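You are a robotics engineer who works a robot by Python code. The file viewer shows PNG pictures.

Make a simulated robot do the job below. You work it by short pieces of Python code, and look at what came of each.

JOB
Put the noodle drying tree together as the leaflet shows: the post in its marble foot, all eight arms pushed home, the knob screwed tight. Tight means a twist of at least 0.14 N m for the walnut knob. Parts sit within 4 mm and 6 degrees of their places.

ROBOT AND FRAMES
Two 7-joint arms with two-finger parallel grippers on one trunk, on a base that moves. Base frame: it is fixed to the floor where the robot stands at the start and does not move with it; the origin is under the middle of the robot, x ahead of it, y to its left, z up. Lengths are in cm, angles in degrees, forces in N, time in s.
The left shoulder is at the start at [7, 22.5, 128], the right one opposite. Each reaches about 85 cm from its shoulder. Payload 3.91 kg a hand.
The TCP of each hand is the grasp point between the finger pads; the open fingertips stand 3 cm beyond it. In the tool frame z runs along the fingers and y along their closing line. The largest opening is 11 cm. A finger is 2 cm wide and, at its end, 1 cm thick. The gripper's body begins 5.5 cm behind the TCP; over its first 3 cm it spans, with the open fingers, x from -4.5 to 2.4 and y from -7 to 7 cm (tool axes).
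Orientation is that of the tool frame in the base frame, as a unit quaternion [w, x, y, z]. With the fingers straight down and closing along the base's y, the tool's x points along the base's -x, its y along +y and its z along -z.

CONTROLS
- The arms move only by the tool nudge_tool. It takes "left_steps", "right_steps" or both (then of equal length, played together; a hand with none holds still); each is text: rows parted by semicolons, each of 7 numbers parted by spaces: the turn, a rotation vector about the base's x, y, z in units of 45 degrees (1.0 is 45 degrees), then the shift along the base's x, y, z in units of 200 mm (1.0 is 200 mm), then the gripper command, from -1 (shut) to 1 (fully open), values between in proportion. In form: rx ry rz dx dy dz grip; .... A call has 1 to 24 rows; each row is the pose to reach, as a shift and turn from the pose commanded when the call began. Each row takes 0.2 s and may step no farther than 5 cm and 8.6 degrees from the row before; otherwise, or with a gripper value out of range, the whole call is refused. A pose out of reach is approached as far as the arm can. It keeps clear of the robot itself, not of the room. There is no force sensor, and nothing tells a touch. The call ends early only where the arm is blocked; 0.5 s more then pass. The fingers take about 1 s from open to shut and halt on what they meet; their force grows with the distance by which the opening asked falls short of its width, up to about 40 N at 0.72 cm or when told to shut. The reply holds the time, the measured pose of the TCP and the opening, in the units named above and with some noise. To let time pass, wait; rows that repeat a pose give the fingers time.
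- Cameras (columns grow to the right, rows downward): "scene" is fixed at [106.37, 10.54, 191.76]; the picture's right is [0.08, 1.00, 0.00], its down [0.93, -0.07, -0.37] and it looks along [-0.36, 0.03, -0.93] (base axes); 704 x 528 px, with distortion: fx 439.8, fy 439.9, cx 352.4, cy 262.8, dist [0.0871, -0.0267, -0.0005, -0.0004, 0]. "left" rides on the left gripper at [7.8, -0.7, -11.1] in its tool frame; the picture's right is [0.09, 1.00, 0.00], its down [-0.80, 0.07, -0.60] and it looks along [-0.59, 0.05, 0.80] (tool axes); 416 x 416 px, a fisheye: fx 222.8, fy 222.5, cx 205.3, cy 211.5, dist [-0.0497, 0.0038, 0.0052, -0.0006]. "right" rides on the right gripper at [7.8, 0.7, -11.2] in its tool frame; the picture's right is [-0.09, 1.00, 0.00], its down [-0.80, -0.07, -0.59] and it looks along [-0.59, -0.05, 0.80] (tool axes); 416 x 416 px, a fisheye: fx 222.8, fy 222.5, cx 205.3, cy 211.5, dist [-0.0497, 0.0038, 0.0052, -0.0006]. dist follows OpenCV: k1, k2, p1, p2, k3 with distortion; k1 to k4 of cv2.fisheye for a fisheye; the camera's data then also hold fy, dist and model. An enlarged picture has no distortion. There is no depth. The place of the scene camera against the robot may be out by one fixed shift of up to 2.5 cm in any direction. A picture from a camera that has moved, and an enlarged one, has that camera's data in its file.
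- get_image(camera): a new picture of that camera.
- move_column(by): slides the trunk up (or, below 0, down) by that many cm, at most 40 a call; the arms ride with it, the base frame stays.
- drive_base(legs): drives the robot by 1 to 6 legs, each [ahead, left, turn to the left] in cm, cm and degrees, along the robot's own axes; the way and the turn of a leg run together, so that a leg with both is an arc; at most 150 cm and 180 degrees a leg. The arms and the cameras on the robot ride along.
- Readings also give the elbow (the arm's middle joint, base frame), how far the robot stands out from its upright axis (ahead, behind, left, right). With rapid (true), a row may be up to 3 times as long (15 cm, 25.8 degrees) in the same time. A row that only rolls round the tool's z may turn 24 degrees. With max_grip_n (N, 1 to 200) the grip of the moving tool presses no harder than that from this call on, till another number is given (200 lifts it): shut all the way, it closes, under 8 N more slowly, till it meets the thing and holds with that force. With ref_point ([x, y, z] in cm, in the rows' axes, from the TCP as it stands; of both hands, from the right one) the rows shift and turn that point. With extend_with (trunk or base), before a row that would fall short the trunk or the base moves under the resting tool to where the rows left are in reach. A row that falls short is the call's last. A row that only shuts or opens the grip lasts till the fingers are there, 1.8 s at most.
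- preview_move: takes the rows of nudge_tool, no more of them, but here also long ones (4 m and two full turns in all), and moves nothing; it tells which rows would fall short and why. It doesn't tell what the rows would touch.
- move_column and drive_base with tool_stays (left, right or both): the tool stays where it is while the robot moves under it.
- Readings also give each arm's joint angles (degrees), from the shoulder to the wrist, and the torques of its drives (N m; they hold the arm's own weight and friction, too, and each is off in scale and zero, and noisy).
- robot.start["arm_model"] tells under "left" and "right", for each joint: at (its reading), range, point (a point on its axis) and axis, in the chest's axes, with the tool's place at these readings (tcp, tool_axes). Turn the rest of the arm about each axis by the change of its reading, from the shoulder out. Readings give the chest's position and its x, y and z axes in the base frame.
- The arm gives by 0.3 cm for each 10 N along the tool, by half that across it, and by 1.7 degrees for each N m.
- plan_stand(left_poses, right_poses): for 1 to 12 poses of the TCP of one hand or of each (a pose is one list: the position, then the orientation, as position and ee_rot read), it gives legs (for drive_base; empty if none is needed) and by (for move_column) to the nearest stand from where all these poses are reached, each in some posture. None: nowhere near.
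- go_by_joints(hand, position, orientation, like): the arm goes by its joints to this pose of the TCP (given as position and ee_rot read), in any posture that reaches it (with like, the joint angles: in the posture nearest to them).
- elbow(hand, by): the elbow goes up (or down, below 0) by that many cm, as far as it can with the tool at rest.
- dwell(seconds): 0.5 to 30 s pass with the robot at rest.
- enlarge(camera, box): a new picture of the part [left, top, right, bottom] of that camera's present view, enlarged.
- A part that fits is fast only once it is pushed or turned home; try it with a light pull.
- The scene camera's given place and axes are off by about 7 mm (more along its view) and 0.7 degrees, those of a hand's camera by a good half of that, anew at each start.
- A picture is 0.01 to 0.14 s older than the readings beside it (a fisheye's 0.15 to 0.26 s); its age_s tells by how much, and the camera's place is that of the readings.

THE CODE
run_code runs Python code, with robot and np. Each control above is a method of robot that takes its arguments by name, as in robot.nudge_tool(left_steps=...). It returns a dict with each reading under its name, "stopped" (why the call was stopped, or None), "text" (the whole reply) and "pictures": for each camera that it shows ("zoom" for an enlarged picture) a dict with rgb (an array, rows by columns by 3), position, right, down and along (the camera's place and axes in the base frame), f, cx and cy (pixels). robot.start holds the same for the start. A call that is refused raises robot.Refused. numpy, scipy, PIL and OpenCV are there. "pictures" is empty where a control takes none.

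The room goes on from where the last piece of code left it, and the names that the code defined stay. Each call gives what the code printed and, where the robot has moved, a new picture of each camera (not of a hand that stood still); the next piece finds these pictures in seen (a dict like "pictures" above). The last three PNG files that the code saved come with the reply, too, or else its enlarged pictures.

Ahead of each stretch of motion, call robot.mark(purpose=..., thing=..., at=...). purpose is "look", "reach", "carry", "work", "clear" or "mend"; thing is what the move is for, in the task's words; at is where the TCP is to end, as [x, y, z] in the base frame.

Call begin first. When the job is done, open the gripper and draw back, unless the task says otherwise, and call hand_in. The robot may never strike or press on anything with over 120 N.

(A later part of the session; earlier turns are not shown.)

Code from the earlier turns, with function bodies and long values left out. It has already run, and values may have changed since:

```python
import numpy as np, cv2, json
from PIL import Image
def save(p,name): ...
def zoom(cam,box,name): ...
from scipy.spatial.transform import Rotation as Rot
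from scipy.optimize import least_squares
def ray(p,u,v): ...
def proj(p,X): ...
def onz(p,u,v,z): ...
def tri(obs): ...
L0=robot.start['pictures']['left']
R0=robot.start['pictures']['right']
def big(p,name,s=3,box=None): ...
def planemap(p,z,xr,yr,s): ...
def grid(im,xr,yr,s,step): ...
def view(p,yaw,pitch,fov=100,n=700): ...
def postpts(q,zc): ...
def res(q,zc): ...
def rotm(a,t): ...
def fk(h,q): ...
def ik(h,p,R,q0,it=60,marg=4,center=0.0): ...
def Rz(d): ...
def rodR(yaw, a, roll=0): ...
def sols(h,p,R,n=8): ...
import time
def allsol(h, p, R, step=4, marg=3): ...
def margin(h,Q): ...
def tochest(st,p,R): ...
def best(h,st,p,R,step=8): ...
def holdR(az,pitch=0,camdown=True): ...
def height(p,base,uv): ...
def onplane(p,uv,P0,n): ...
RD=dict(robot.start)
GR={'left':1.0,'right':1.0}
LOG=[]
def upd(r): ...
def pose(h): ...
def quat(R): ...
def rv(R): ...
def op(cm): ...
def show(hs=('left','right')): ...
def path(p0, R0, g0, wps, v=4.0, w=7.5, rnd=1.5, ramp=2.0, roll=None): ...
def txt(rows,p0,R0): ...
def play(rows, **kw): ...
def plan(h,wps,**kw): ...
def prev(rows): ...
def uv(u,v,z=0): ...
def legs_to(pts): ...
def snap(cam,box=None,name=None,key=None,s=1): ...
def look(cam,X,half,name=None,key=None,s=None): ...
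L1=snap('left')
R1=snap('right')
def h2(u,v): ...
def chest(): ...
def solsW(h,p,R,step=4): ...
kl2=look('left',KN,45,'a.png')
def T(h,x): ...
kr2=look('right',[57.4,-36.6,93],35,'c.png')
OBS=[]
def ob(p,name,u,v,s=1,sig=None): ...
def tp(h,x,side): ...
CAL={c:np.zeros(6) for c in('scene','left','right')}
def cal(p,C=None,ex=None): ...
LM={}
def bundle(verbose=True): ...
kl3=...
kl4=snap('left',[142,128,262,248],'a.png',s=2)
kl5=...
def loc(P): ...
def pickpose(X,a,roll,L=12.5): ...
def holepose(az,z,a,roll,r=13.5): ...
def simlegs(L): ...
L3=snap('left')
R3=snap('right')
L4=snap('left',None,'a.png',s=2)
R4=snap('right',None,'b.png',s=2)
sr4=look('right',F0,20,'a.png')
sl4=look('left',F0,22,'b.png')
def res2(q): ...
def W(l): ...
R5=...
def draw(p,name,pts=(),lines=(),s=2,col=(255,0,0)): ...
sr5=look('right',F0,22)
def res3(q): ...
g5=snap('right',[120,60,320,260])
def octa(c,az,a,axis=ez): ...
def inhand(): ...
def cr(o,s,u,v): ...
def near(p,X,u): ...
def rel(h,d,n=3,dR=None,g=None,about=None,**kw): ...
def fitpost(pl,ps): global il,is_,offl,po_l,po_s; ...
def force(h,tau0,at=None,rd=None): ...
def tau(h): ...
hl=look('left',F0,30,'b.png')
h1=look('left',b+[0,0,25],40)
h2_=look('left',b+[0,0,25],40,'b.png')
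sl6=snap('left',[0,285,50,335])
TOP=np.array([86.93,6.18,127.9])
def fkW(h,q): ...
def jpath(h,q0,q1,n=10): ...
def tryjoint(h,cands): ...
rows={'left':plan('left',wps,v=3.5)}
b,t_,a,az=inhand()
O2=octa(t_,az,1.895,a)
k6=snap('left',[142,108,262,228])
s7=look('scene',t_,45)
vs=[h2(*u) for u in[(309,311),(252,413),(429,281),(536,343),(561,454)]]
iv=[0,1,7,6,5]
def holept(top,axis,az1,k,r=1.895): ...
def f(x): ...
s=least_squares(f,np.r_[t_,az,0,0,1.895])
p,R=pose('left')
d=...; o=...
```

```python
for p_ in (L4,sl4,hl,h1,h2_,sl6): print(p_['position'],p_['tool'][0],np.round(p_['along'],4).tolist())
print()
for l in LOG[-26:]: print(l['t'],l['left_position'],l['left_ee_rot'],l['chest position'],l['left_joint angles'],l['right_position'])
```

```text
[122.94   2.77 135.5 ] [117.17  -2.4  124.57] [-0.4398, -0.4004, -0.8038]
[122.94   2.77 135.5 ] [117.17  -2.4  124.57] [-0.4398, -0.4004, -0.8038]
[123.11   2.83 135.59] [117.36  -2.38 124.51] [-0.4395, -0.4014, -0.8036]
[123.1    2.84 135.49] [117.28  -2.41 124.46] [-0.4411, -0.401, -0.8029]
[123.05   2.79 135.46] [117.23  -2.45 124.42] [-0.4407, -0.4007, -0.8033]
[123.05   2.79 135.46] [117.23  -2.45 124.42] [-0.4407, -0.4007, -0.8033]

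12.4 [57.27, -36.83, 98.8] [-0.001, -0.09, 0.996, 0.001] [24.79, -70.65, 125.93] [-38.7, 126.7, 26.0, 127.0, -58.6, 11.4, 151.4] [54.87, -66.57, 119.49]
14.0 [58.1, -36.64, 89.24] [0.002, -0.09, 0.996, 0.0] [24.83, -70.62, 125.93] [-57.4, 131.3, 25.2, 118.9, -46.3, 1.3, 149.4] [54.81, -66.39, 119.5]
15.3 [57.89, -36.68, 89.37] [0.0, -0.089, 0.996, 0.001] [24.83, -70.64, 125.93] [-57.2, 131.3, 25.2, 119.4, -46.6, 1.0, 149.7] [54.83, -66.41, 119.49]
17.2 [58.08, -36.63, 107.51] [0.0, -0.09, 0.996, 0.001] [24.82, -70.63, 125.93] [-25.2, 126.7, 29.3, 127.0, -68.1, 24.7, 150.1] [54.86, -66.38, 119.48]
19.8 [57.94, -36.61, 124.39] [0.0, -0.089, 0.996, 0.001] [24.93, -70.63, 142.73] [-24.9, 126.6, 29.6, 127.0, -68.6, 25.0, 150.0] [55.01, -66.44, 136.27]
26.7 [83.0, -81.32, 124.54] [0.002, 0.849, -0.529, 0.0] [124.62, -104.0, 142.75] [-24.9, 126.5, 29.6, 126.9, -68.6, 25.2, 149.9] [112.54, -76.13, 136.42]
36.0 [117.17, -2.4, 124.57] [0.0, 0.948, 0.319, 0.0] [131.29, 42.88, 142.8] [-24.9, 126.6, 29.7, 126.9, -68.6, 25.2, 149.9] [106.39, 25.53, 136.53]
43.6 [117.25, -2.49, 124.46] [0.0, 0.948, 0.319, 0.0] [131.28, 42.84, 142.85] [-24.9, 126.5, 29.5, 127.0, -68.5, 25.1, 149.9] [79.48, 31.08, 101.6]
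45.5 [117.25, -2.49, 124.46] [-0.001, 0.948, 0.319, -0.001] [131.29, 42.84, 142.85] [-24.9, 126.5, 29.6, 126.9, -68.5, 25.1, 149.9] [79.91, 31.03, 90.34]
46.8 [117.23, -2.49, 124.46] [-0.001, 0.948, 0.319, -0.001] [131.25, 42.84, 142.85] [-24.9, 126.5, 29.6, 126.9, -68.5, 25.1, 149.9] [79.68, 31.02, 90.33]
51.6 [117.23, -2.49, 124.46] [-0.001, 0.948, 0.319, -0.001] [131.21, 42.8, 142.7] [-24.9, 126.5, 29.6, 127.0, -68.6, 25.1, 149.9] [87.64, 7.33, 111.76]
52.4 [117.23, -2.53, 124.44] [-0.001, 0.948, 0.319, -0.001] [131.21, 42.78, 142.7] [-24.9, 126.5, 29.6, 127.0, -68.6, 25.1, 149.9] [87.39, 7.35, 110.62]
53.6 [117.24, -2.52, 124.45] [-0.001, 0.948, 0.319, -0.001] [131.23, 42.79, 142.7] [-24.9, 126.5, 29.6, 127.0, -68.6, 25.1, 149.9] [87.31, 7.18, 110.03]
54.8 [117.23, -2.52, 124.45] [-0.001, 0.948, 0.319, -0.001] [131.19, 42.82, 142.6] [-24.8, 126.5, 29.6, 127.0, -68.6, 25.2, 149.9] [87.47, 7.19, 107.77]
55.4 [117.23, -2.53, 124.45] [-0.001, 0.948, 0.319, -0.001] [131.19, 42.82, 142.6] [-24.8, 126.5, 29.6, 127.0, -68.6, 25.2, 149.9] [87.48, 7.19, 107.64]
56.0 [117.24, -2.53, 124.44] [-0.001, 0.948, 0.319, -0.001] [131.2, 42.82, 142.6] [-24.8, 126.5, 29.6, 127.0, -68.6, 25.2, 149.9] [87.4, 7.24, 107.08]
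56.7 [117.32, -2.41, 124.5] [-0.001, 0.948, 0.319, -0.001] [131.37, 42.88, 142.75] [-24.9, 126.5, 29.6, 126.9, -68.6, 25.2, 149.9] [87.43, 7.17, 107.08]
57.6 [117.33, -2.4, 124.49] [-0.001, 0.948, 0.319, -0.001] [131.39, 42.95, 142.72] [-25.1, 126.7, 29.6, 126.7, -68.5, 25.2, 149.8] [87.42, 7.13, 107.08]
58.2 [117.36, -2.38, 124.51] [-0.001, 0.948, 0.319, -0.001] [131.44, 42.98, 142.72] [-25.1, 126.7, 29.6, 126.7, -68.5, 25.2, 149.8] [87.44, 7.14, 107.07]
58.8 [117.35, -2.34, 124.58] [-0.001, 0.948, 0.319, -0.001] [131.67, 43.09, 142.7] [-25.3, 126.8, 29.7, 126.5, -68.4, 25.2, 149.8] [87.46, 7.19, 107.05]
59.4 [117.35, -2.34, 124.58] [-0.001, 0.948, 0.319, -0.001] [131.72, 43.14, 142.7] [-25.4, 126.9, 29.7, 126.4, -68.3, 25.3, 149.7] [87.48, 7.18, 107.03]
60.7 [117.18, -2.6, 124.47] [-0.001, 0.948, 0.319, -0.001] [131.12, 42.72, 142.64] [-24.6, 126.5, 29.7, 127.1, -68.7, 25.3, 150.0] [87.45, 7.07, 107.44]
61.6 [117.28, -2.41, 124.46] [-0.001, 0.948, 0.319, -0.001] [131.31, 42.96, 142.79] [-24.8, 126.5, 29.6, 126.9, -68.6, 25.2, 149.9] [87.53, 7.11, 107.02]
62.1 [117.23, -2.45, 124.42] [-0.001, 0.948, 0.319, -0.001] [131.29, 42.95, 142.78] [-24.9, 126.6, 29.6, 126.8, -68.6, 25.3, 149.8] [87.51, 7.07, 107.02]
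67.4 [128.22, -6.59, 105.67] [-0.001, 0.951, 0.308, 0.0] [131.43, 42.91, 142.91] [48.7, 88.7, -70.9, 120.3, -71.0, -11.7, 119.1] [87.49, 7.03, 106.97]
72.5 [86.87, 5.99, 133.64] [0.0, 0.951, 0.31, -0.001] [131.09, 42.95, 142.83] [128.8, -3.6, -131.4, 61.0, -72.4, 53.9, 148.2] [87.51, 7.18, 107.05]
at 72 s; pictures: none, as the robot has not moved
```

```python
def camB(p):
    U,_,Vt=np.linalg.svd(np.stack([p['right'],p['down'],p['along']],1)); return U@Vt
MNT={}
for h,p_ in (('left',L0),('right',R0)):
    pp,RR=p_['tool']; MNT[h]=(RR.T@(p_['position']-pp),RR.T@camB(p_)); print(h,MNT[h][0],np.round(MNT[h][1].T,4).tolist())
for p_ in (sl6,h2_,kl2,kl3,k6,sr5,sr4,kr2):
    pp,RR=p_['tool']; print(p_['cam'],RR.T@(p_['position']-pp),rv(RR.T@camB(p_)@MNT[p_['cam']][1].T))
def toolfrom(p):
    t,M=MNT[p['cam']]; R=camB(p)@M.T; return p['position']-R@t,R
def fresh(hs=('left','right'),wait=0.35):
    time.sleep(wait)
    for h in hs:
        p=dict(robot.get_image(camera=h)['pictures'][h]);p['cam']=h; x,R=toolfrom(p)
        RD[h+'_position']=[round(float(v),3) for v in x]; RD[h+'_ee_rot']=quat(R)
print(pose('left')[0],pose('right')[0]); fresh(); print(pose('left')[0],pose('right')[0])
```

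```text
left [  7.87  -0.74 -11.08] [[0.0864, 0.9963, -0.0002], [-0.7999, 0.0692, -0.5962], [-0.5939, 0.0516, 0.8029]]
right [  7.88   0.67 -11.13] [[-0.0879, 0.9961, 0.0012], [-0.8016, -0.07, -0.5937], [-0.5913, -0.0532, 0.8047]]
left [  7.79  -0.68 -11.05] [-0.06  0.1  -0.23]
left [  7.79  -0.68 -11.05] [-0.06  0.1  -0.23]
left [  7.92  -0.74 -11.02] [ 0.17  0.22 -0.02]
left [  7.92  -0.6  -11.1 ] [ 0.15  0.25 -0.14]
left [  7.81  -0.74 -11.05] [-0.09  0.1  -0.14]
right [  8.08   0.65 -11.22] [-0.14 -0.19 -0.11]
right [  7.8    0.7  -11.14] [ 0.   -0.06  0.06]
right [  7.62   0.73 -11.3 ] [-0.18  0.01 -0.15]
[ 86.87   5.99 133.64] [ 87.51   7.18 107.05]
[ 86.86   5.94 133.6 ] [ 87.54   7.25 107.11]
at 72 s; pictures: none, as the robot has not moved
```

```python
for h,L_ in (('left',(L0,L1,kl2,kl3,kl4,L3,L4,h2_,k6)),('right',(R0,R1,kr2,R3,R4,R5,g5))):
    ts=[p_['tool'][1].T@(p_['position']-p_['tool'][0]) for p_ in L_]; Ms=Rot.from_matrix([p_['tool'][1].T@camB(p_) for p_ in L_])
    MNT[h]=(np.mean(ts,0),Ms.mean().as_matrix()); print(h,MNT[h][0],np.std(ts,0))
for i,(p_,n,u,sg) in enumerate(OBS):
    if not isinstance(n,str):
        own=(p_['cam']!='scene' and np.linalg.norm(p_['tool'][0]-n[1][0])<0.01)
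        OBS[i]=(p_,(n[0],toolfrom(p_),n[2],n[3]),u,sg) if own else (p_,n,u,max(sg,3.5))
import inspect
def bundle(verbose=True):
    names=sorted({o[1] for o in OBS if isinstance(o[1],str)}); names=[n for n in names if sum(o[1]==n for o in OBS if isinstance(o[1],str))>1]
    use=[o for o in OBS if not isinstance(o[1],str) or o[1] in names]
    vk=lambda p:(p['cam'],tuple(p['position']))
    views=sorted({vk(o[0]) for o in use if o[0]['cam']!='scene' and isinstance(o[1],str)})
    X0=[tri([(cal(o[0]),*o[2]) for o in use if isinstance(o[1],str) and o[1]==n])[0] for n in names]
    nv=len(views)
    def f(x):
        C={c:x[6*i:6*i+6] for i,c in enumerate(CAL)};V=x[21:21+6*nv].reshape(-1,6);X=x[21+6*nv:].reshape(-1,3);r=[];cache={}
        for p,n,u,s in use:
            if isinstance(n,str):
                P=X[names.index(n)]; ex=V[views.index(vk(p))] if p['cam']!='scene' else None
            else: P=n[1][0]+n[1][1]@(n[2]+[x[19]*np.sign(n[2][0]),x[18]*n[3],x[20]]); ex=None
            k=(id(p),ex is None)
            if k not in cache: cache[k]=cal(p,C,ex)
            r+=list((proj(cache[k],P)-u)/s)
        r+=list(x[:6]/[1.5,1.5,1.5,.5,.5,.5])+list(x[6:12]/[.4,.4,.7,.4,.4,.4])+list(x[12:18]/[.4,.4,.7,.4,.4,.4])+[(x[18]-.05)/.05,x[19]/.05,x[20]/.07]+list((V/[.06,.06,.06,.09,.09,.09]).ravel())
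        return np.array(r)
    s=least_squares(f,np.r_[np.concatenate(list(CAL.values())),.05,0,0,np.zeros(6*nv),np.ravel(X0)],loss='soft_l1',f_scale=2,max_nfev=8)
    for i,c in enumerate(CAL): CAL[c]=s.x[6*i:6*i+6].copy()
    for n,X in zip(names,s.x[21+6*nv:].reshape(-1,3)): LM[n]=X
    sd=np.sqrt(np.diag(np.linalg.inv(s.jac.T@s.jac)))
    for i,c in enumerate(CAL): print(c,CAL[c],'sd',sd[6*i:6*i+6])
    print('pad',s.x[18:21]); R=s.fun[:2*len(use)].reshape(-1,2); print('rms',np.sqrt((R**2).mean()), 'view noise',s.x[21:21+6*nv].reshape(-1,6).std(0))
    for o,r in zip(use,R):
        if np.abs(r).max()>2: print('  out',o[0]['cam'],o[1] if isinstance(o[1],str) else o[1][2],r)
    return s
s=bundle()
def intool(p,u,v):
    pp,RR=toolfrom(p); o,d=ray(cal(p),u,v); return RR.T@(o-pp),RR.T@d
for p_,u in ((kl3,(398,408)),(kl4,(425,468)),(k6,(422,608))):
    o,d=intool(p_,*h2(*u)); print(o,o+d*(1.68-o[2])/d[2])
pp,RR=toolfrom(kl3); print('knob at pick',RR.T@(LM['knob']-pp))
s=least_squares(f,np.r_[t_,az,0,0,1.895]); pp,RR=toolfrom(k6); print('top in tool',RR.T@(s.x[:3]-pp),s.x)
```

```text
left [  7.86  -0.68 -11.04] [0.08 0.05 0.05]
right [  7.88   0.66 -11.22] [0.16 0.04 0.06]
scene [ 0.55  1.59  0.14  0.3  -0.12  0.16] sd [0.28 0.46 0.16 0.24 0.14 0.07]
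left [ 0.15  0.18  0.22  0.25  0.08 -0.12] sd [0.03 0.06 0.14 0.14 0.09 0.1 ]
right [-0.54  0.14  1.4   0.07  0.03  0.23] sd [0.03 0.05 0.1  0.11 0.08 0.08]
pad [ 0.05 -0.05 -0.01]
rms 0.4165625665989341 view noise [0.02 0.02 0.01 0.03 0.03 0.03]
  out scene sock1 [-0.46  2.36]
[  7.6   -0.51 -10.97] [ 0.14 -0.12  1.68]
[  7.6   -0.51 -10.97] [-0.13  0.03  1.68]
[  7.6   -0.51 -10.97] [-0.1  -0.01  1.68]
knob at pick [ 0.1  -0.13  1.7 ]
top in tool [ 0.04 -0.25  5.8 ] [ 86.68   6.2  127.86  55.68  -0.01  -0.     1.89]
at 72 s; pictures: none, as the robot has not moved
```

```python
KT=np.array([-0.12,0,3.45])
def fittop(p_,vs_,iv_,holes,x0,a0):
    def f(x):
        ax=np.array([x[4],x[5],1]);ax/=np.linalg.norm(ax); Q=octa(x[:3],x[3],1.893,ax)
        r=list((proj(cal(p_),Q[iv_])-vs_).ravel()/0.7)
        for k,u in holes: r+=list(proj(cal(p_),holept(x[:3],ax,x[3],k)[0])-u)
        return r+[(x[4]-a0[0])/.004,(x[5]-a0[1])/.004]
    s=least_squares(f,x0); pp,RR=toolfrom(p_); print('top in tool',RR.T@(s.x[:3]-pp),s.x,np.abs(s.fun).max()); return s.x
p,R=pose('left')
d=R@np.array([0.16,-0.25,0.55])
play({'left':[(p+d*0.6,R,-1),(p+d,R,-1),(p+d,R,-1)]}); time.sleep(.3)
k8=snap('left',[142,108,262,228]); pp,RR=toolfrom(k8); want=pp+RR@np.array([-0.12,0,5.25]); O2=octa(want,55.7,1.893)
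draw(k8,'a.png',list(O2)); print(pose('left')[0],pp,tau('left')); print([np.round(proj(cal(k8),x)*2+.5).tolist() for x in O2])
```

```text
[ 86.86   6.34 132.93] [ 86.8    6.43 133.04] [18.61  5.26  4.36 -5.25 -0.15 -0.07  0.06]
[[324.0, 341.0], [267.0, 444.0], [304.0, 549.0], [406.0, 600.0], [517.0, 575.0], [581.0, 485.0], [557.0, 373.0], [448.0, 310.0]]
at 73 s; pictures: scene, right, left, a.png
```

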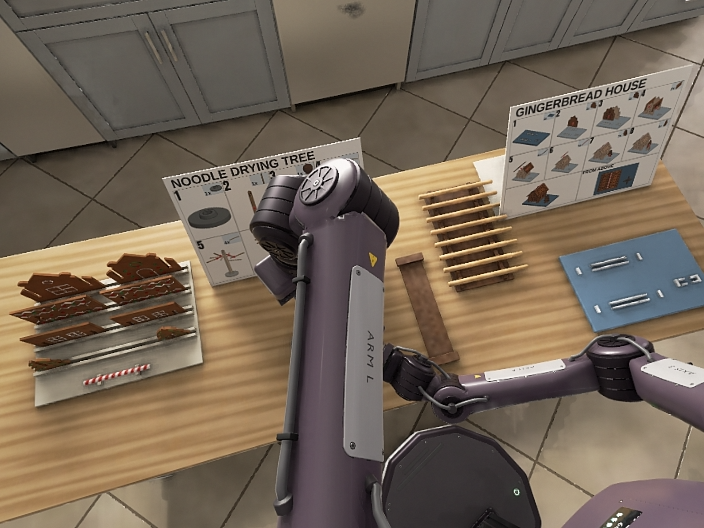

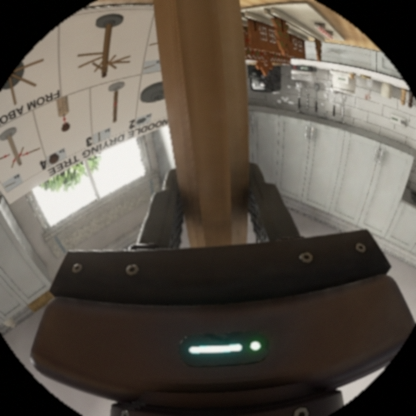

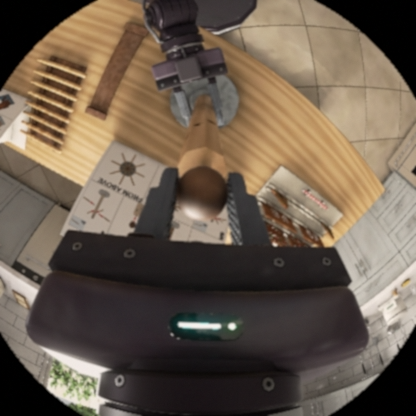

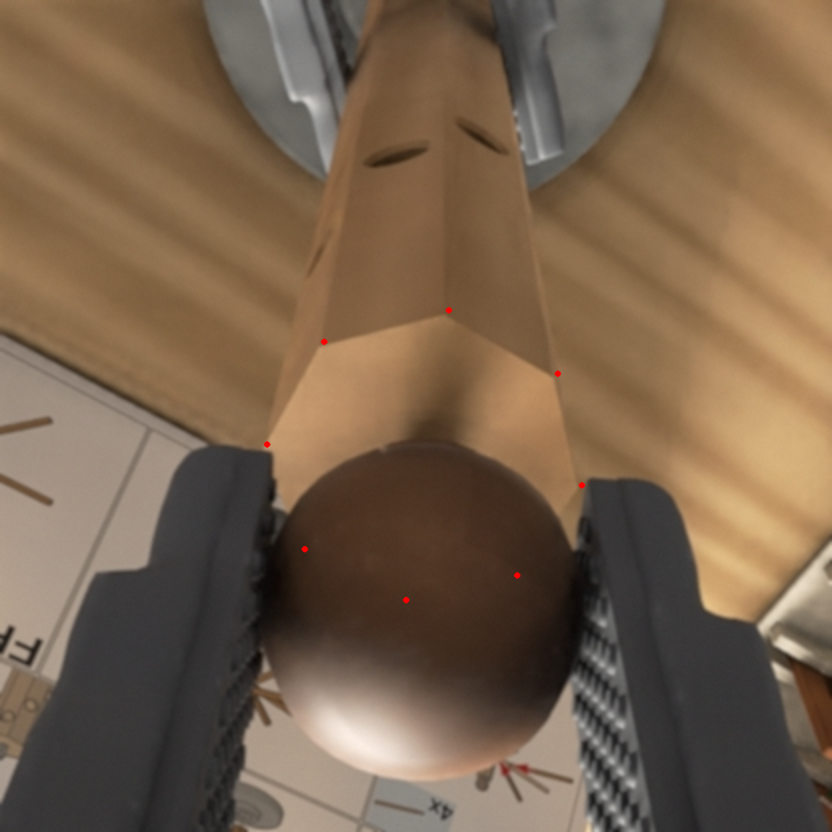

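```python
robot.mark(purpose='work',thing='walnut knob',at=(TOP+[0,0,3.45]).tolist())
tl0=tau('left'); zk=0
for i in range(4):
    dz=0.55 if i==0 else 0.3
    rel('left',[0,0,-dz],2); zk-=dz; fresh(['left']); Fz=force('left',tl0); print(round(zk,2),pose('left')[0],LOG[-1]['left_position'],tau('left'),Fz)
    if Fz[2]<-3: break
k9=snap('left',[142,108,262,228]); pp,RR=toolfrom(k9); O2=octa(pp+RR@np.array([-0.12,0,5.25+zk]),55.7,1.893)
draw(k9,'a.png',list(O2)); print([np.round(proj(cal(k9),x)*2+.5).tolist() for x in O2])
```

```text
-0.55 [ 86.76   6.35 132.53] [86.8, 6.46, 132.47] [18.24  5.21  4.41 -5.87  0.01 -0.05  0.05] [-0.82  0.23  0.16]
-0.85 [ 86.67   6.48 132.33] [86.85, 6.44, 132.15] [18.08  4.2   4.35 -5.79  0.02 -0.09  0.02] [-1.01  0.24 -0.51]
-1.15 [ 86.79   6.41 131.99] [86.81, 6.4, 131.87] [18.96  4.71  5.33 -5.41 -0.07  0.09  0.05] [-0.09  1.14  1.18]
-1.45 [ 86.83   6.43 131.94] [86.85, 6.45, 131.86] [14.35  3.43  4.12 -3.73  0.08  0.16  0.03] [-0.75  1.54 -7.46]
[[315.0, 388.0], [254.0, 496.0], [295.0, 604.0], [403.0, 657.0], [522.0, 632.0], [591.0, 539.0], [566.0, 422.0], [449.0, 355.0]]
at 76 s; pictures: scene, right, left, a.png
```

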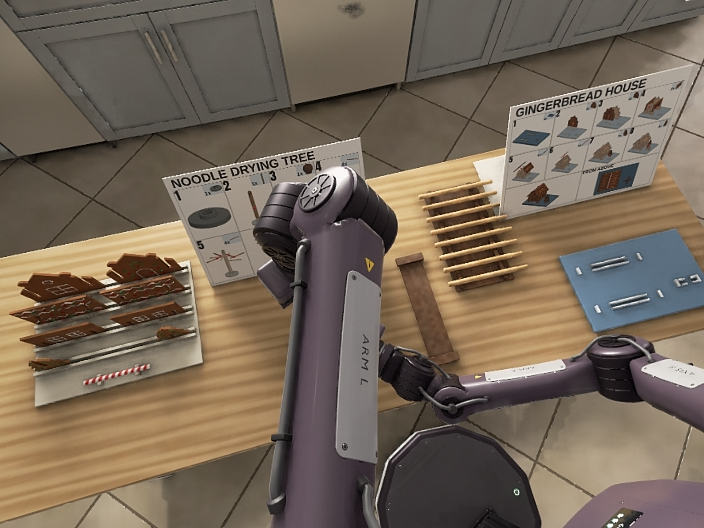

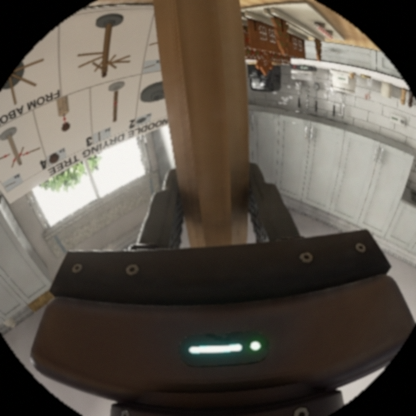

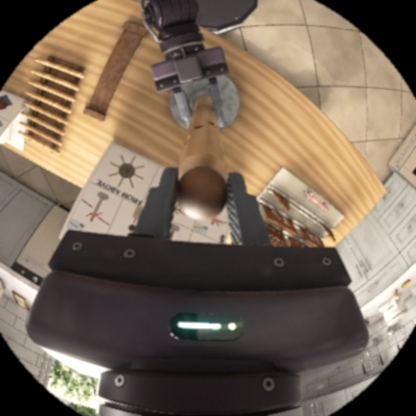

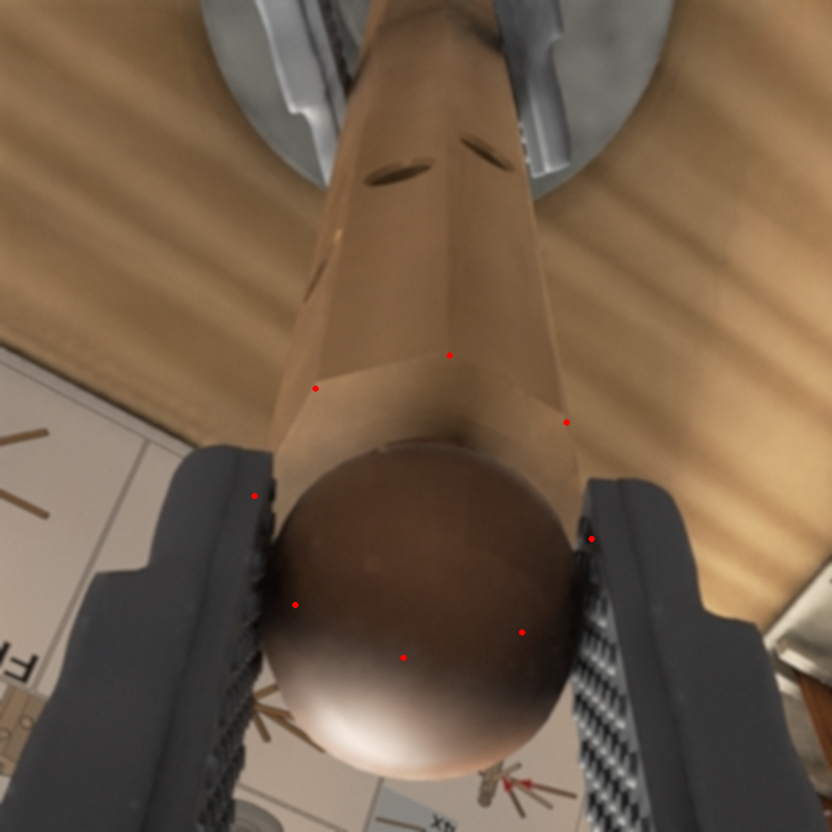

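```python
def roll(h,deg,g=None,step=18,dz=0,**kw):
    p,R=pose(h); g=GR[h] if g is None else g; n=int(np.ceil(abs(deg)/step)); 
    t=np.r_[0.5,np.ones(n-1),0.5].cumsum(); t/=t[-1]
    rows=[(p+[0,0,dz*x],R@Rz(deg*x),g) for x in t]
    # exact roll about the tool's own z
    return play({h:rows},**kw)
roll('left',305,max_grip_n=11); fresh(['left']); show(['left']); print(LOG[-1]['left_position'],tau('left'),force('left',tl0),tau('right'))
k10=snap('left',[142,108,262,228],'a.png',s=2)
```

```text
left [ 86.86   6.51 131.75] x [-0.01  1.    0.  ] z [-0.  0. -1.] open 3.43 q [132.8, -4.0, -139.0, 69.0, -55.0, 57.2, -143.3] elbow [118.93, 10.33, 162.01]
t 80.2 base [131.52, 43.29, -143.8] chest [131.15, 43.1, 142.74]
[86.88, 6.43, 131.72] [15.94  4.79  3.76 -4.95 -0.02  0.16 -0.02] [-0.04  0.89 -3.32] [10.16  0.34  3.11  6.18  0.7  -0.18 -0.02]
at 80 s; pictures: scene, right, left, a.png
```

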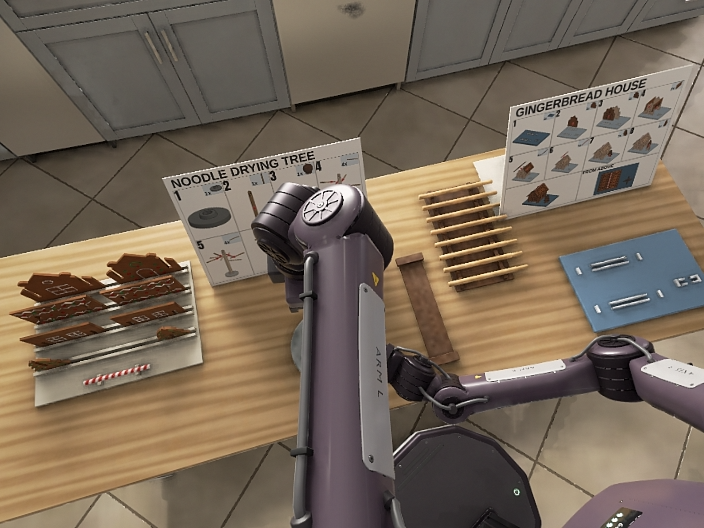

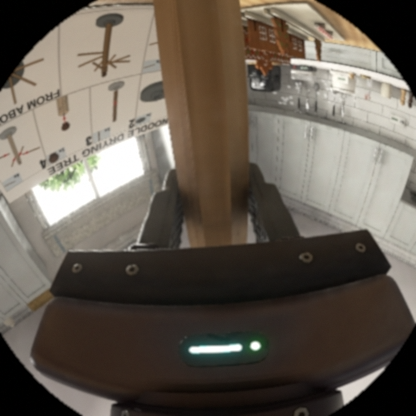

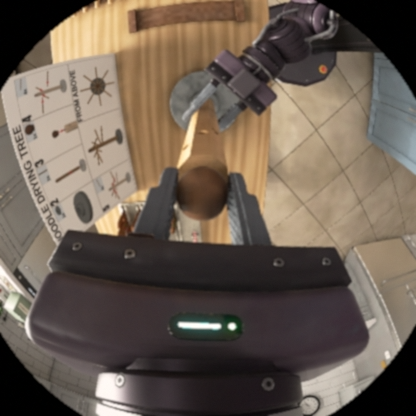

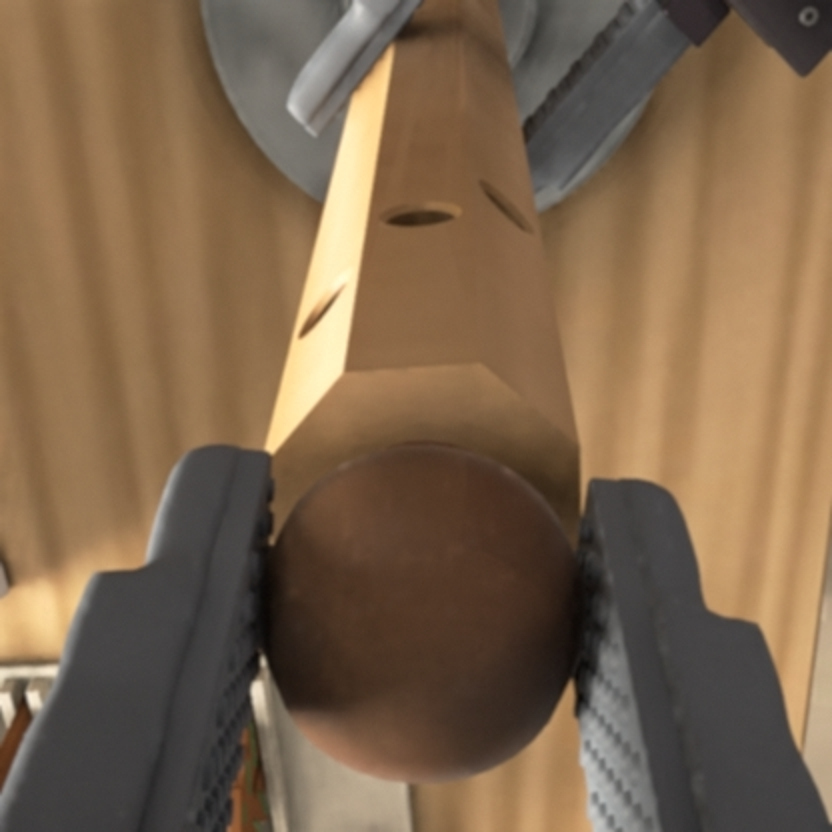

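```python
def stroke(back=300,fwd=300,lift=0.0,dn=0.12,N=11):
    p,R=pose('left'); go=op(4.7)
    n=int(np.ceil(back/22)); t=np.r_[0.5,np.ones(n-1),0.5].cumsum(); t/=t[-1]
    p1=p+[0,0,lift]; Rb=R@Rz(-back)
    rows=[(p,R,go),(p1,R,go)]+[(p1,R@Rz(-back*x),go) for x in t]+[(p1,Rb,-1),(p1-[0,0,dn],Rb,-1)]
    play({'left':rows},max_grip_n=N); print(' regrip',RD['left_position'],RD['left_opening'],RD['left_joint angles'][6],tau('left'))
    roll('left',fwd,max_grip_n=N); print(' end',RD['left_position'],RD['left_opening'],RD['left_joint angles'][6],tau('left'),force('left',tl0),tau('right')[4:])
stroke(300,305,lift=0.12)
k11=snap('left',[142,108,262,228],'a.png',s=2)
```

```text
regrip [86.84, 6.38, 131.68] 3.45 142.3 [17.7   3.66  4.53 -4.92  0.09  0.09  0.04]
 end [86.72, 6.44, 131.49] 3.39 -148.0 [17.32  5.04  3.58 -5.4   0.05  0.27  0.03] [ 0.13  1.29 -1.11] [ 0.59  0.01 -0.12]
at 90 s; pictures: scene, right, left, a.png
```

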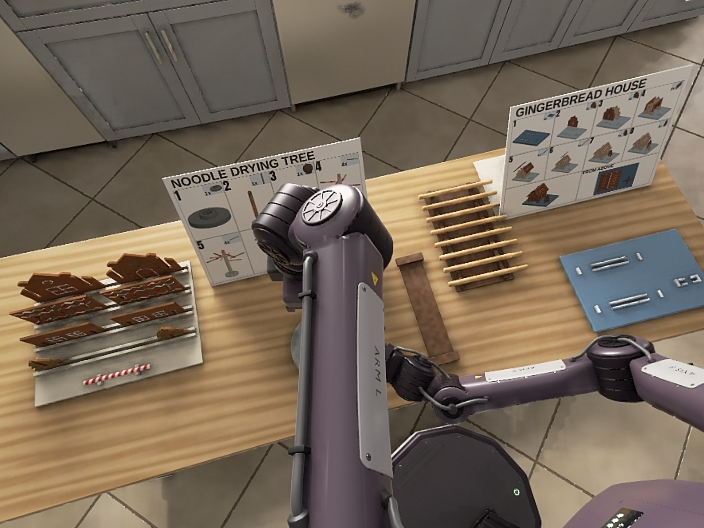

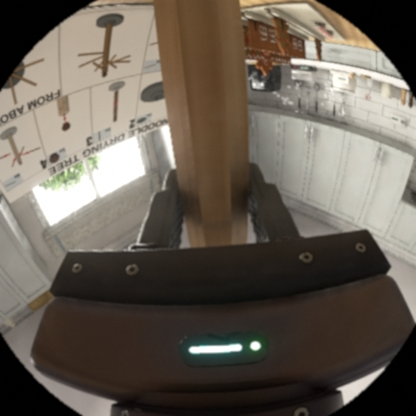

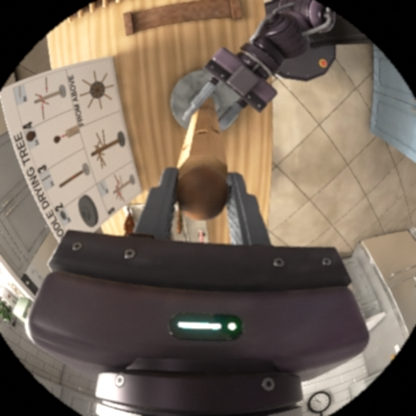

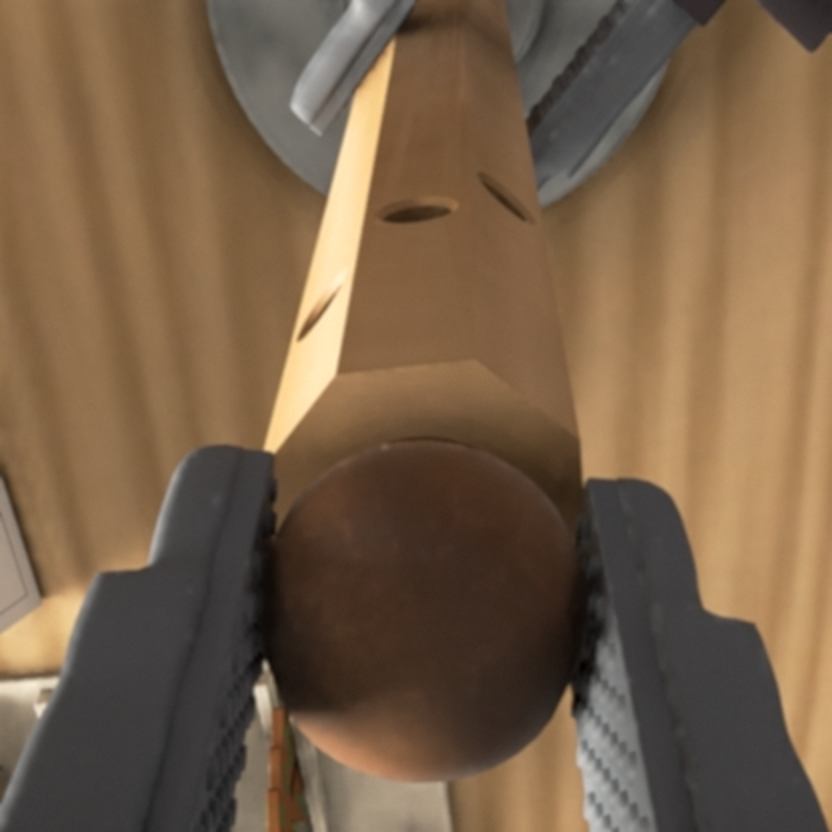

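```python
stroke(305,305,lift=0.2)
k12=snap('left',[142,108,262,228],'a.png',s=2)
```

```text
regrip [86.85, 6.43, 131.8] 3.42 143.1 [18.54  4.51  5.04 -5.05  0.04 -0.15  0.05]
 end [86.75, 6.55, 131.68] 3.39 -146.4 [18.5   4.83  3.57 -7.29 -0.14  0.02  0.09] [-0.07 -0.17  2.4 ] [0.51 0.   0.01]
at 100 s; pictures: scene, right, a.png
```

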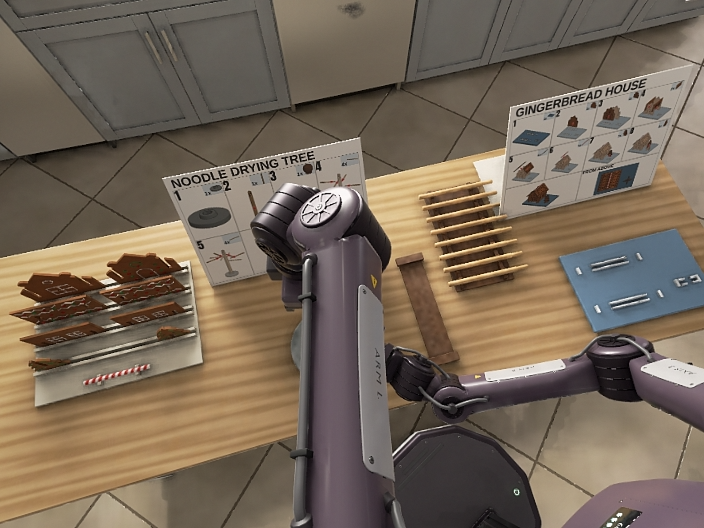

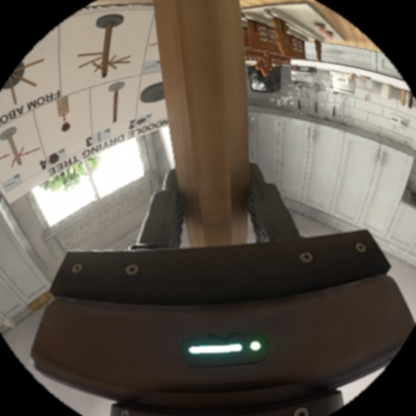

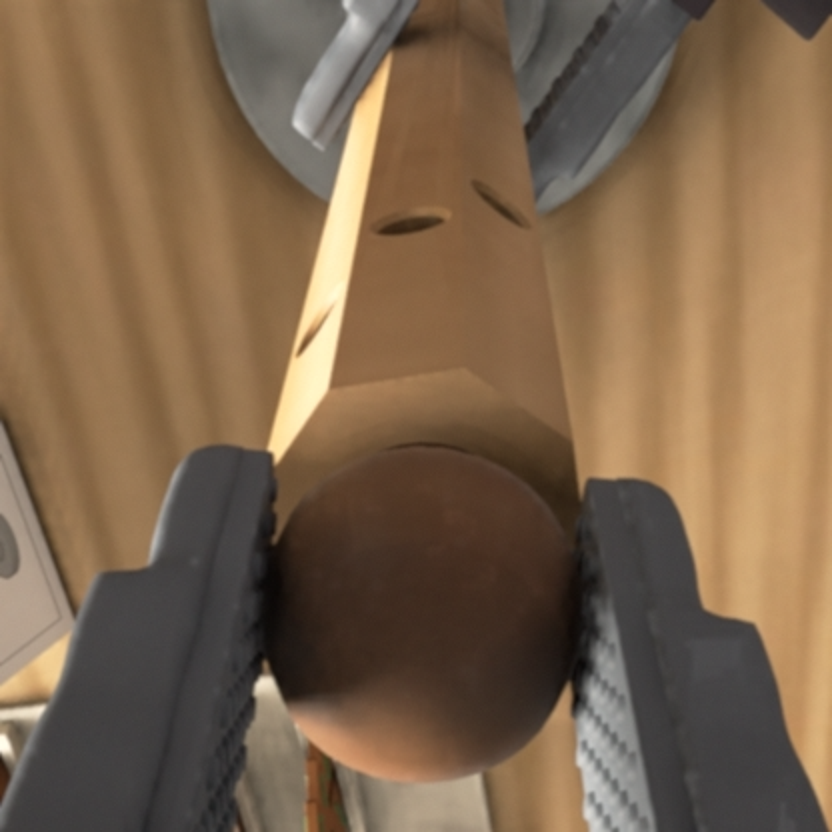

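```python
def regrip(back=300,lift=0.12,dn=0.12,N=11):
    p,R=pose('left'); go=op(4.7)
    n=int(np.ceil(back/22)); t=np.r_[0.5,np.ones(n-1),0.5].cumsum(); t/=t[-1]
    p1=p+[0,0,lift]; Rb=R@Rz(-back)
    rows=[(p,R,go),(p1,R,go)]+[(p1,R@Rz(-back*x),go) for x in t]+[(p1,Rb,-1),(p1-[0,0,dn],Rb,-1)]
    play({'left':rows},max_grip_n=N); print(' regrip',RD['left_position'],RD['left_opening'],RD['left_joint angles'][6],tau('left'))
def seg(d,N=11,step=15):
    roll('left',d,max_grip_n=N,step=step); R=pose('right')[1]
    print(' turn',RD['left_position'],RD['left_opening'],RD['left_joint angles'][6],tau('left')[4:],force('left',tl0),tau('right')[4:],round(np.degrees(np.arctan2(-R[1,2],-R[0,2])),2))
    return tau('left')[6]
regrip(305,lift=0.0)
for i in range(3):
    t7=seg(100)
    if abs(t7-0.04)>0.15: break
k13=snap('left',[142,108,262,228],'a.png',s=2)
```

```text
regrip [86.94, 6.59, 131.6] 3.41 142.8 [16.55  3.09  4.56 -4.79  0.16  0.    0.01]
 turn [86.91, 6.51, 131.42] 3.41 51.5 [ 0.07  0.23 -0.06] [-0.35  1.75  1.18] [ 0.21 -0.3  -0.2 ] 55.63
 turn [86.86, 6.46, 131.46] 3.4 -49.1 [-0.14  0.48 -0.02] [ 1.23  2.17 -1.22] [ 0.24 -0.4   0.05] 55.99
 turn [86.88, 6.43, 131.43] 3.4 -142.1 [-0.14  0.3   0.02] [0.91 0.97 4.98] [ 0.5  -0.28  0.07] 55.92
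at 112 s; pictures: scene, right, left, a.png
```

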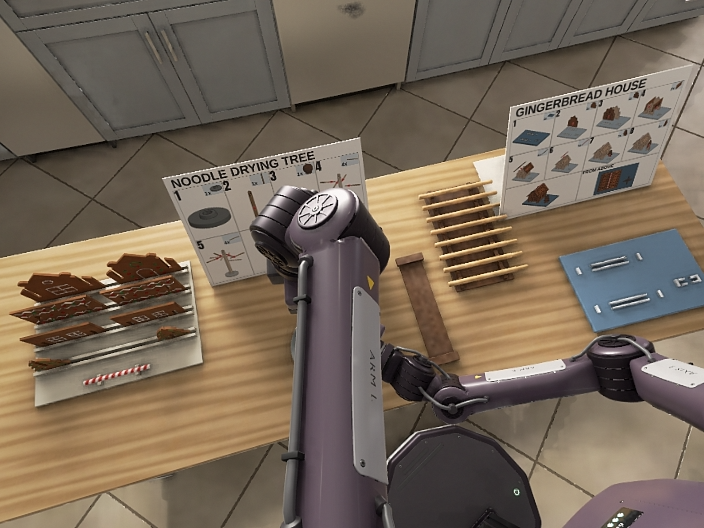

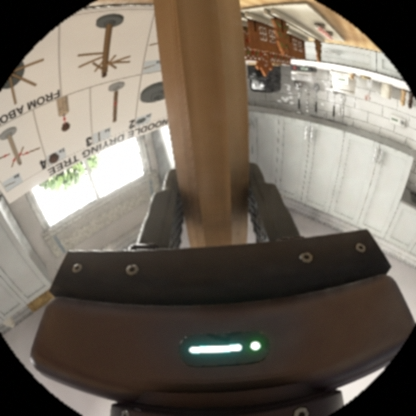

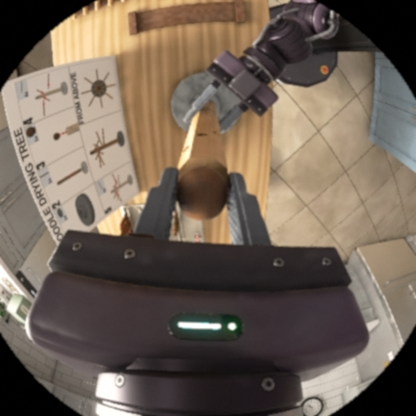

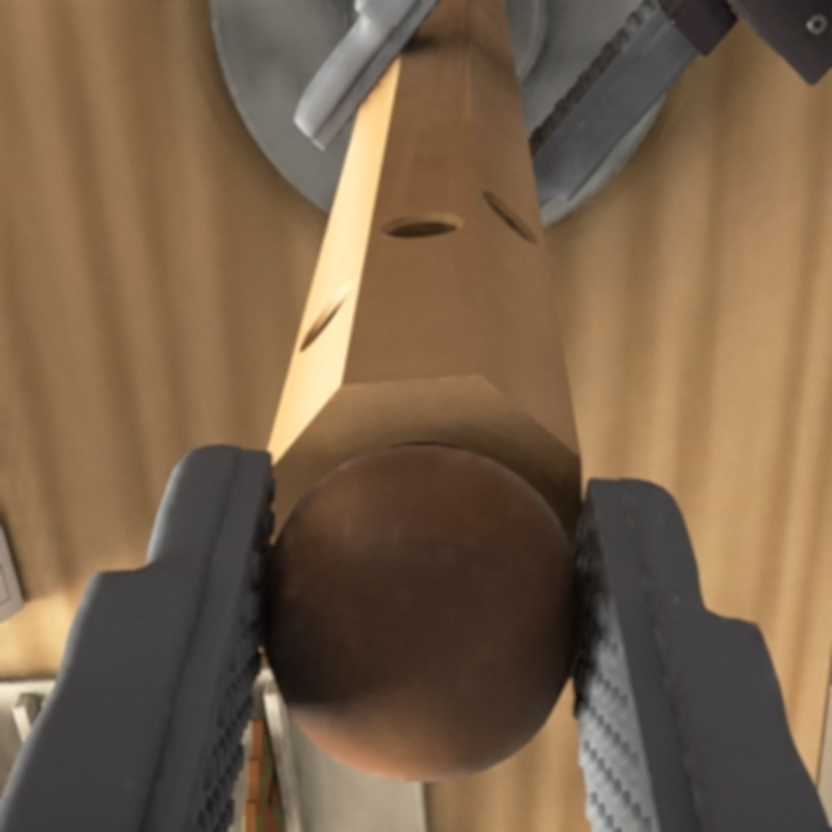

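```python
from scipy.ndimage import gaussian_filter
def grain(n=6):
    A=np.mean([np.asarray(snap('left',[172,160,232,220])['rgb'],float) for i in range(n)],0); g=np.log(A.sum(2)+10)
    return A,gaussian_filter(g,1.5)-gaussian_filter(g,9)
def showgrain(L,name):
    Image.fromarray(np.clip(np.hstack([g for A,g in L])*2500+128,0,255).astype(np.uint8)).save(name)
time.sleep(.5); G1=grain(); seg(16,step=8); time.sleep(.5); G2=grain(); showgrain([G1,G2],'a.png')
Image.fromarray(np.clip(np.hstack([G1[0],G2[0]])*2,0,255).astype(np.uint8)).save('b.png')
```

```text
turn [86.85, 6.48, 131.45] 3.4 -153.8 [ 0.1   0.14 -0.02] [-0.46  0.97  1.88] [ 0.42 -0.05 -0.01] 55.92
at 113 s; pictures: scene, right, left, a.png, b.png
```

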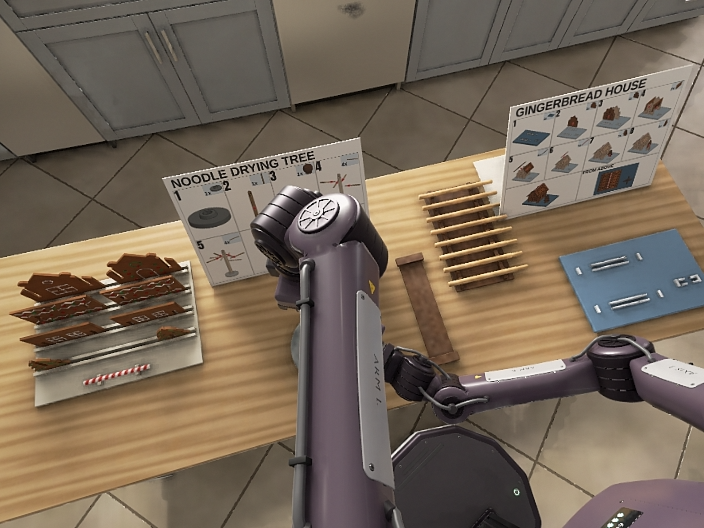

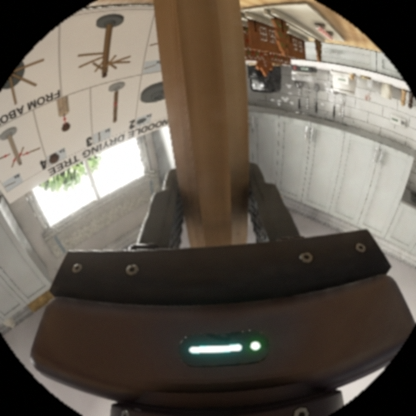

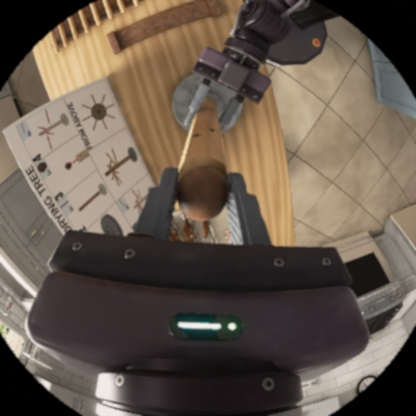

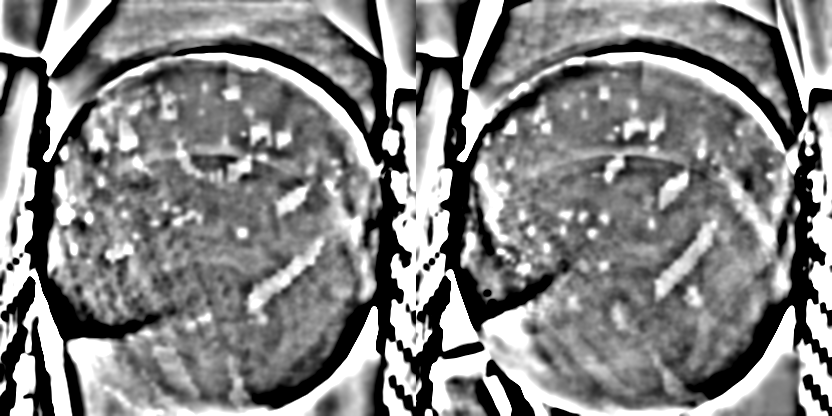

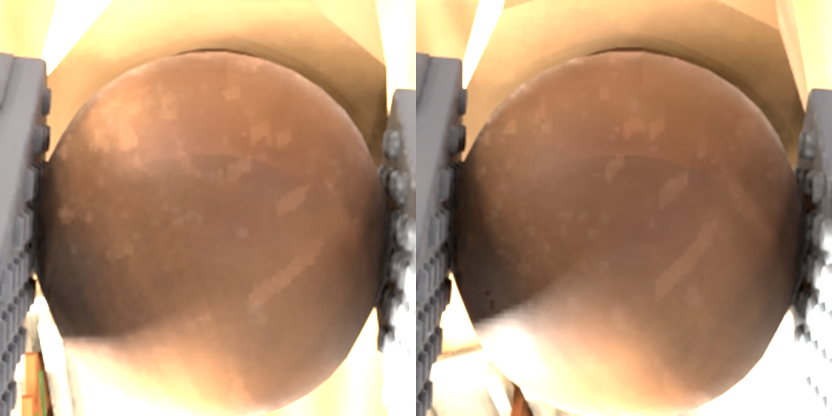

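```python
def gr(p_,box=(120,210,305,395)):
    A=np.asarray(p_['rgb'],float)[box[1]:box[3],box[0]:box[2]]; g=np.log(A.sum(2)+10); g=gaussian_filter(g,0.9)-gaussian_filter(g,6)
    return cv2.resize(np.clip(g*2500+128,0,255).astype(np.uint8),None,fx=2,fy=2,interpolation=cv2.INTER_CUBIC)
Image.fromarray(np.vstack([np.hstack([gr(kl5,(120,140,305,325)),gr(k9),gr(k10)]),np.hstack([gr(k11),gr(k12),gr(k13)])])).save('a.png')
```

```text
at 113 s; pictures: a.png
```

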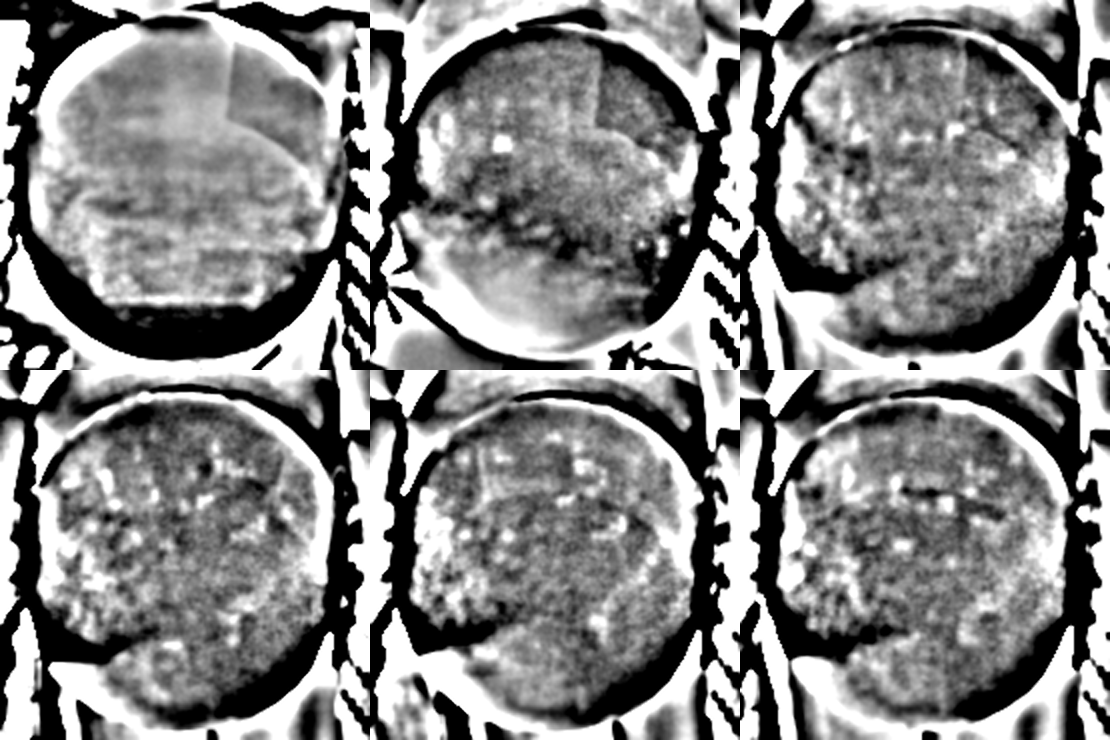

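```python
from scipy.ndimage import map_coordinates
def edgepts(p_,P0,P1,half=5,n=20,sig=1.0,ch=None):
    # strongest edge near the image segment P0-P1 (pixels)
    g=gaussian_filter(np.log(np.asarray(p_['rgb'],float).sum(2)+10),sig); P0=np.array(P0,float);P1=np.array(P1,float)
    d=(P1-P0)/np.linalg.norm(P1-P0); nn=np.array([-d[1],d[0]]); s=np.arange(-half,half+.01,.1); out=[]
    for t in np.linspace(.15,.85,n):
        Q=P0+(P1-P0)*t+s[:,None]*nn; v=map_coordinates(g,[Q[:,1],Q[:,0]],order=3,prefilter=False); i=np.abs(np.gradient(v))[3:-3].argmax()+3; out.append(Q[i])
    return np.array(out)
def knobh(p_,verts,name):
    vs_=[np.array(h2(*u)) for u in verts]; pp,RR=toolfrom(p_); c=cal(p_)
    E=[edgepts(p_,a,b,2.5) for a,b in zip(vs_[:-1],vs_[1:])]
    o,d=ray(c,*vs_[1]); X=o+d*(127.88-o[2])/d[2]; Q=octa(np.array([86.8,6.4,127.88]),55.8,1.893); k=np.linalg.norm(Q-X,axis=1).argmin()
    g=gaussian_filter(np.log(np.asarray(p_['rgb'],float).sum(2)+10),1.0); cc=np.array([211,305.5]); K=[]
    for an in np.r_[np.arange(-140,-112,3),np.arange(-68,-39,3)]:
        dd=np.array([np.cos(np.radians(an)),np.sin(np.radians(an))]); s=np.arange(76,90,.1); Pp=cc+s[:,None]*dd
        v=map_coordinates(g,[Pp[:,1],Pp[:,0]],order=3,prefilter=False); K.append(Pp[np.gradient(v)[3:-3].argmax()+3])
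    K=np.array(K); kc=K.mean(0)
    def f(x):
        Q=proj(c,octa(np.array([x[0],x[1],127.88]),x[2],1.893)); r=[]
        for e,(i,j) in zip(E,((k+1,k),(k,k-1))):
            a,b=Q[i%8],Q[j%8]; nn=np.array([-(b-a)[1],(b-a)[0]]);nn/=np.linalg.norm(nn); r+=list((e-a)@nn)
        r+=list(Q[k]-vs_[1])+list(Q[(k+1)%8]-vs_[0])+list(Q[k-1]-vs_[2]); return r
    s=least_squares(f,[86.8,6.4,55.8],loss='soft_l1',f_scale=.5)
    def f2(z):
        C=np.array([s.x[0],s.x[1],127.88+z[0]]); return [np.linalg.norm(np.cross(C-ray(c,*u)[0],ray(c,*u)[1]))-1.78 for u in K]
    s2=least_squares(f2,[2.],loss='soft_l1',f_scale=.01); print(name,s.x,'rms',np.std(s.fun).round(2),'knob centre over top',s2.x[0].round(3),'tcp',pp[2].round(2))
for p_,v,n in ((k9,[(313,382),(449,350),(565,416)],'k9'),(k10,[(345,372),(481,362),(578,446)],'k10'),(k11,[(337,375),(475,359),(577,438)],'k11'),(k12,[(328,389),(466,368),(571,441)],'k12'),(k13,[(342,384),(481,374),(579,457)],'k13')): knobh(p_,v,n)
```

```text
k9 [86.69  6.33 55.77] rms 0.74 knob centre over top 2.382 tcp 131.94
k10 [86.84  6.36 55.2 ] rms 0.56 knob centre over top 2.354 tcp 131.75
k11 [86.75  6.39 52.6 ] rms 0.73 knob centre over top 2.284 tcp 131.53
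k12 [86.74  6.24 55.46] rms 0.57 knob centre over top 2.133 tcp 131.49
k13 [86.95  6.34 55.91] rms 0.64 knob centre over top 2.073 tcp 131.52
at 113 s; pictures: none, as the robot has not moved
```

```python
KP=[]
for i in range(2):
    regrip(315 if i==0 else 305,lift=0.08,dn=0.08)
    t7=seg(305,step=18); time.sleep(.4)
    KP.append(snap('left',[142,108,262,228],'ab'[i]+'.png',s=2))
    if abs(t7-0.02)>0.15: break
```

```text
regrip [86.91, 6.43, 131.72] 3.52 142.4 [16.74  4.33  4.77 -4.44  0.11  0.02  0.03]
 turn [86.85, 6.46, 131.37] 3.46 -147.0 [ 0.03 -0.02 -0.02] [-0.86  0.47  1.84] [0.25 0.02 0.  ] 55.74
 regrip [86.84, 6.54, 131.72] 3.44 141.3 [16.41  2.95  5.07 -4.68  0.27  0.03  0.1 ]
 turn [86.9, 6.5, 131.53] 3.4 -147.2 [-0.03  0.   -0.06] [-0.6   0.03  1.11] [ 0.33 -0.19 -0.04] 55.85
at 135 s; pictures: scene, right, left, a.png, b.png
```

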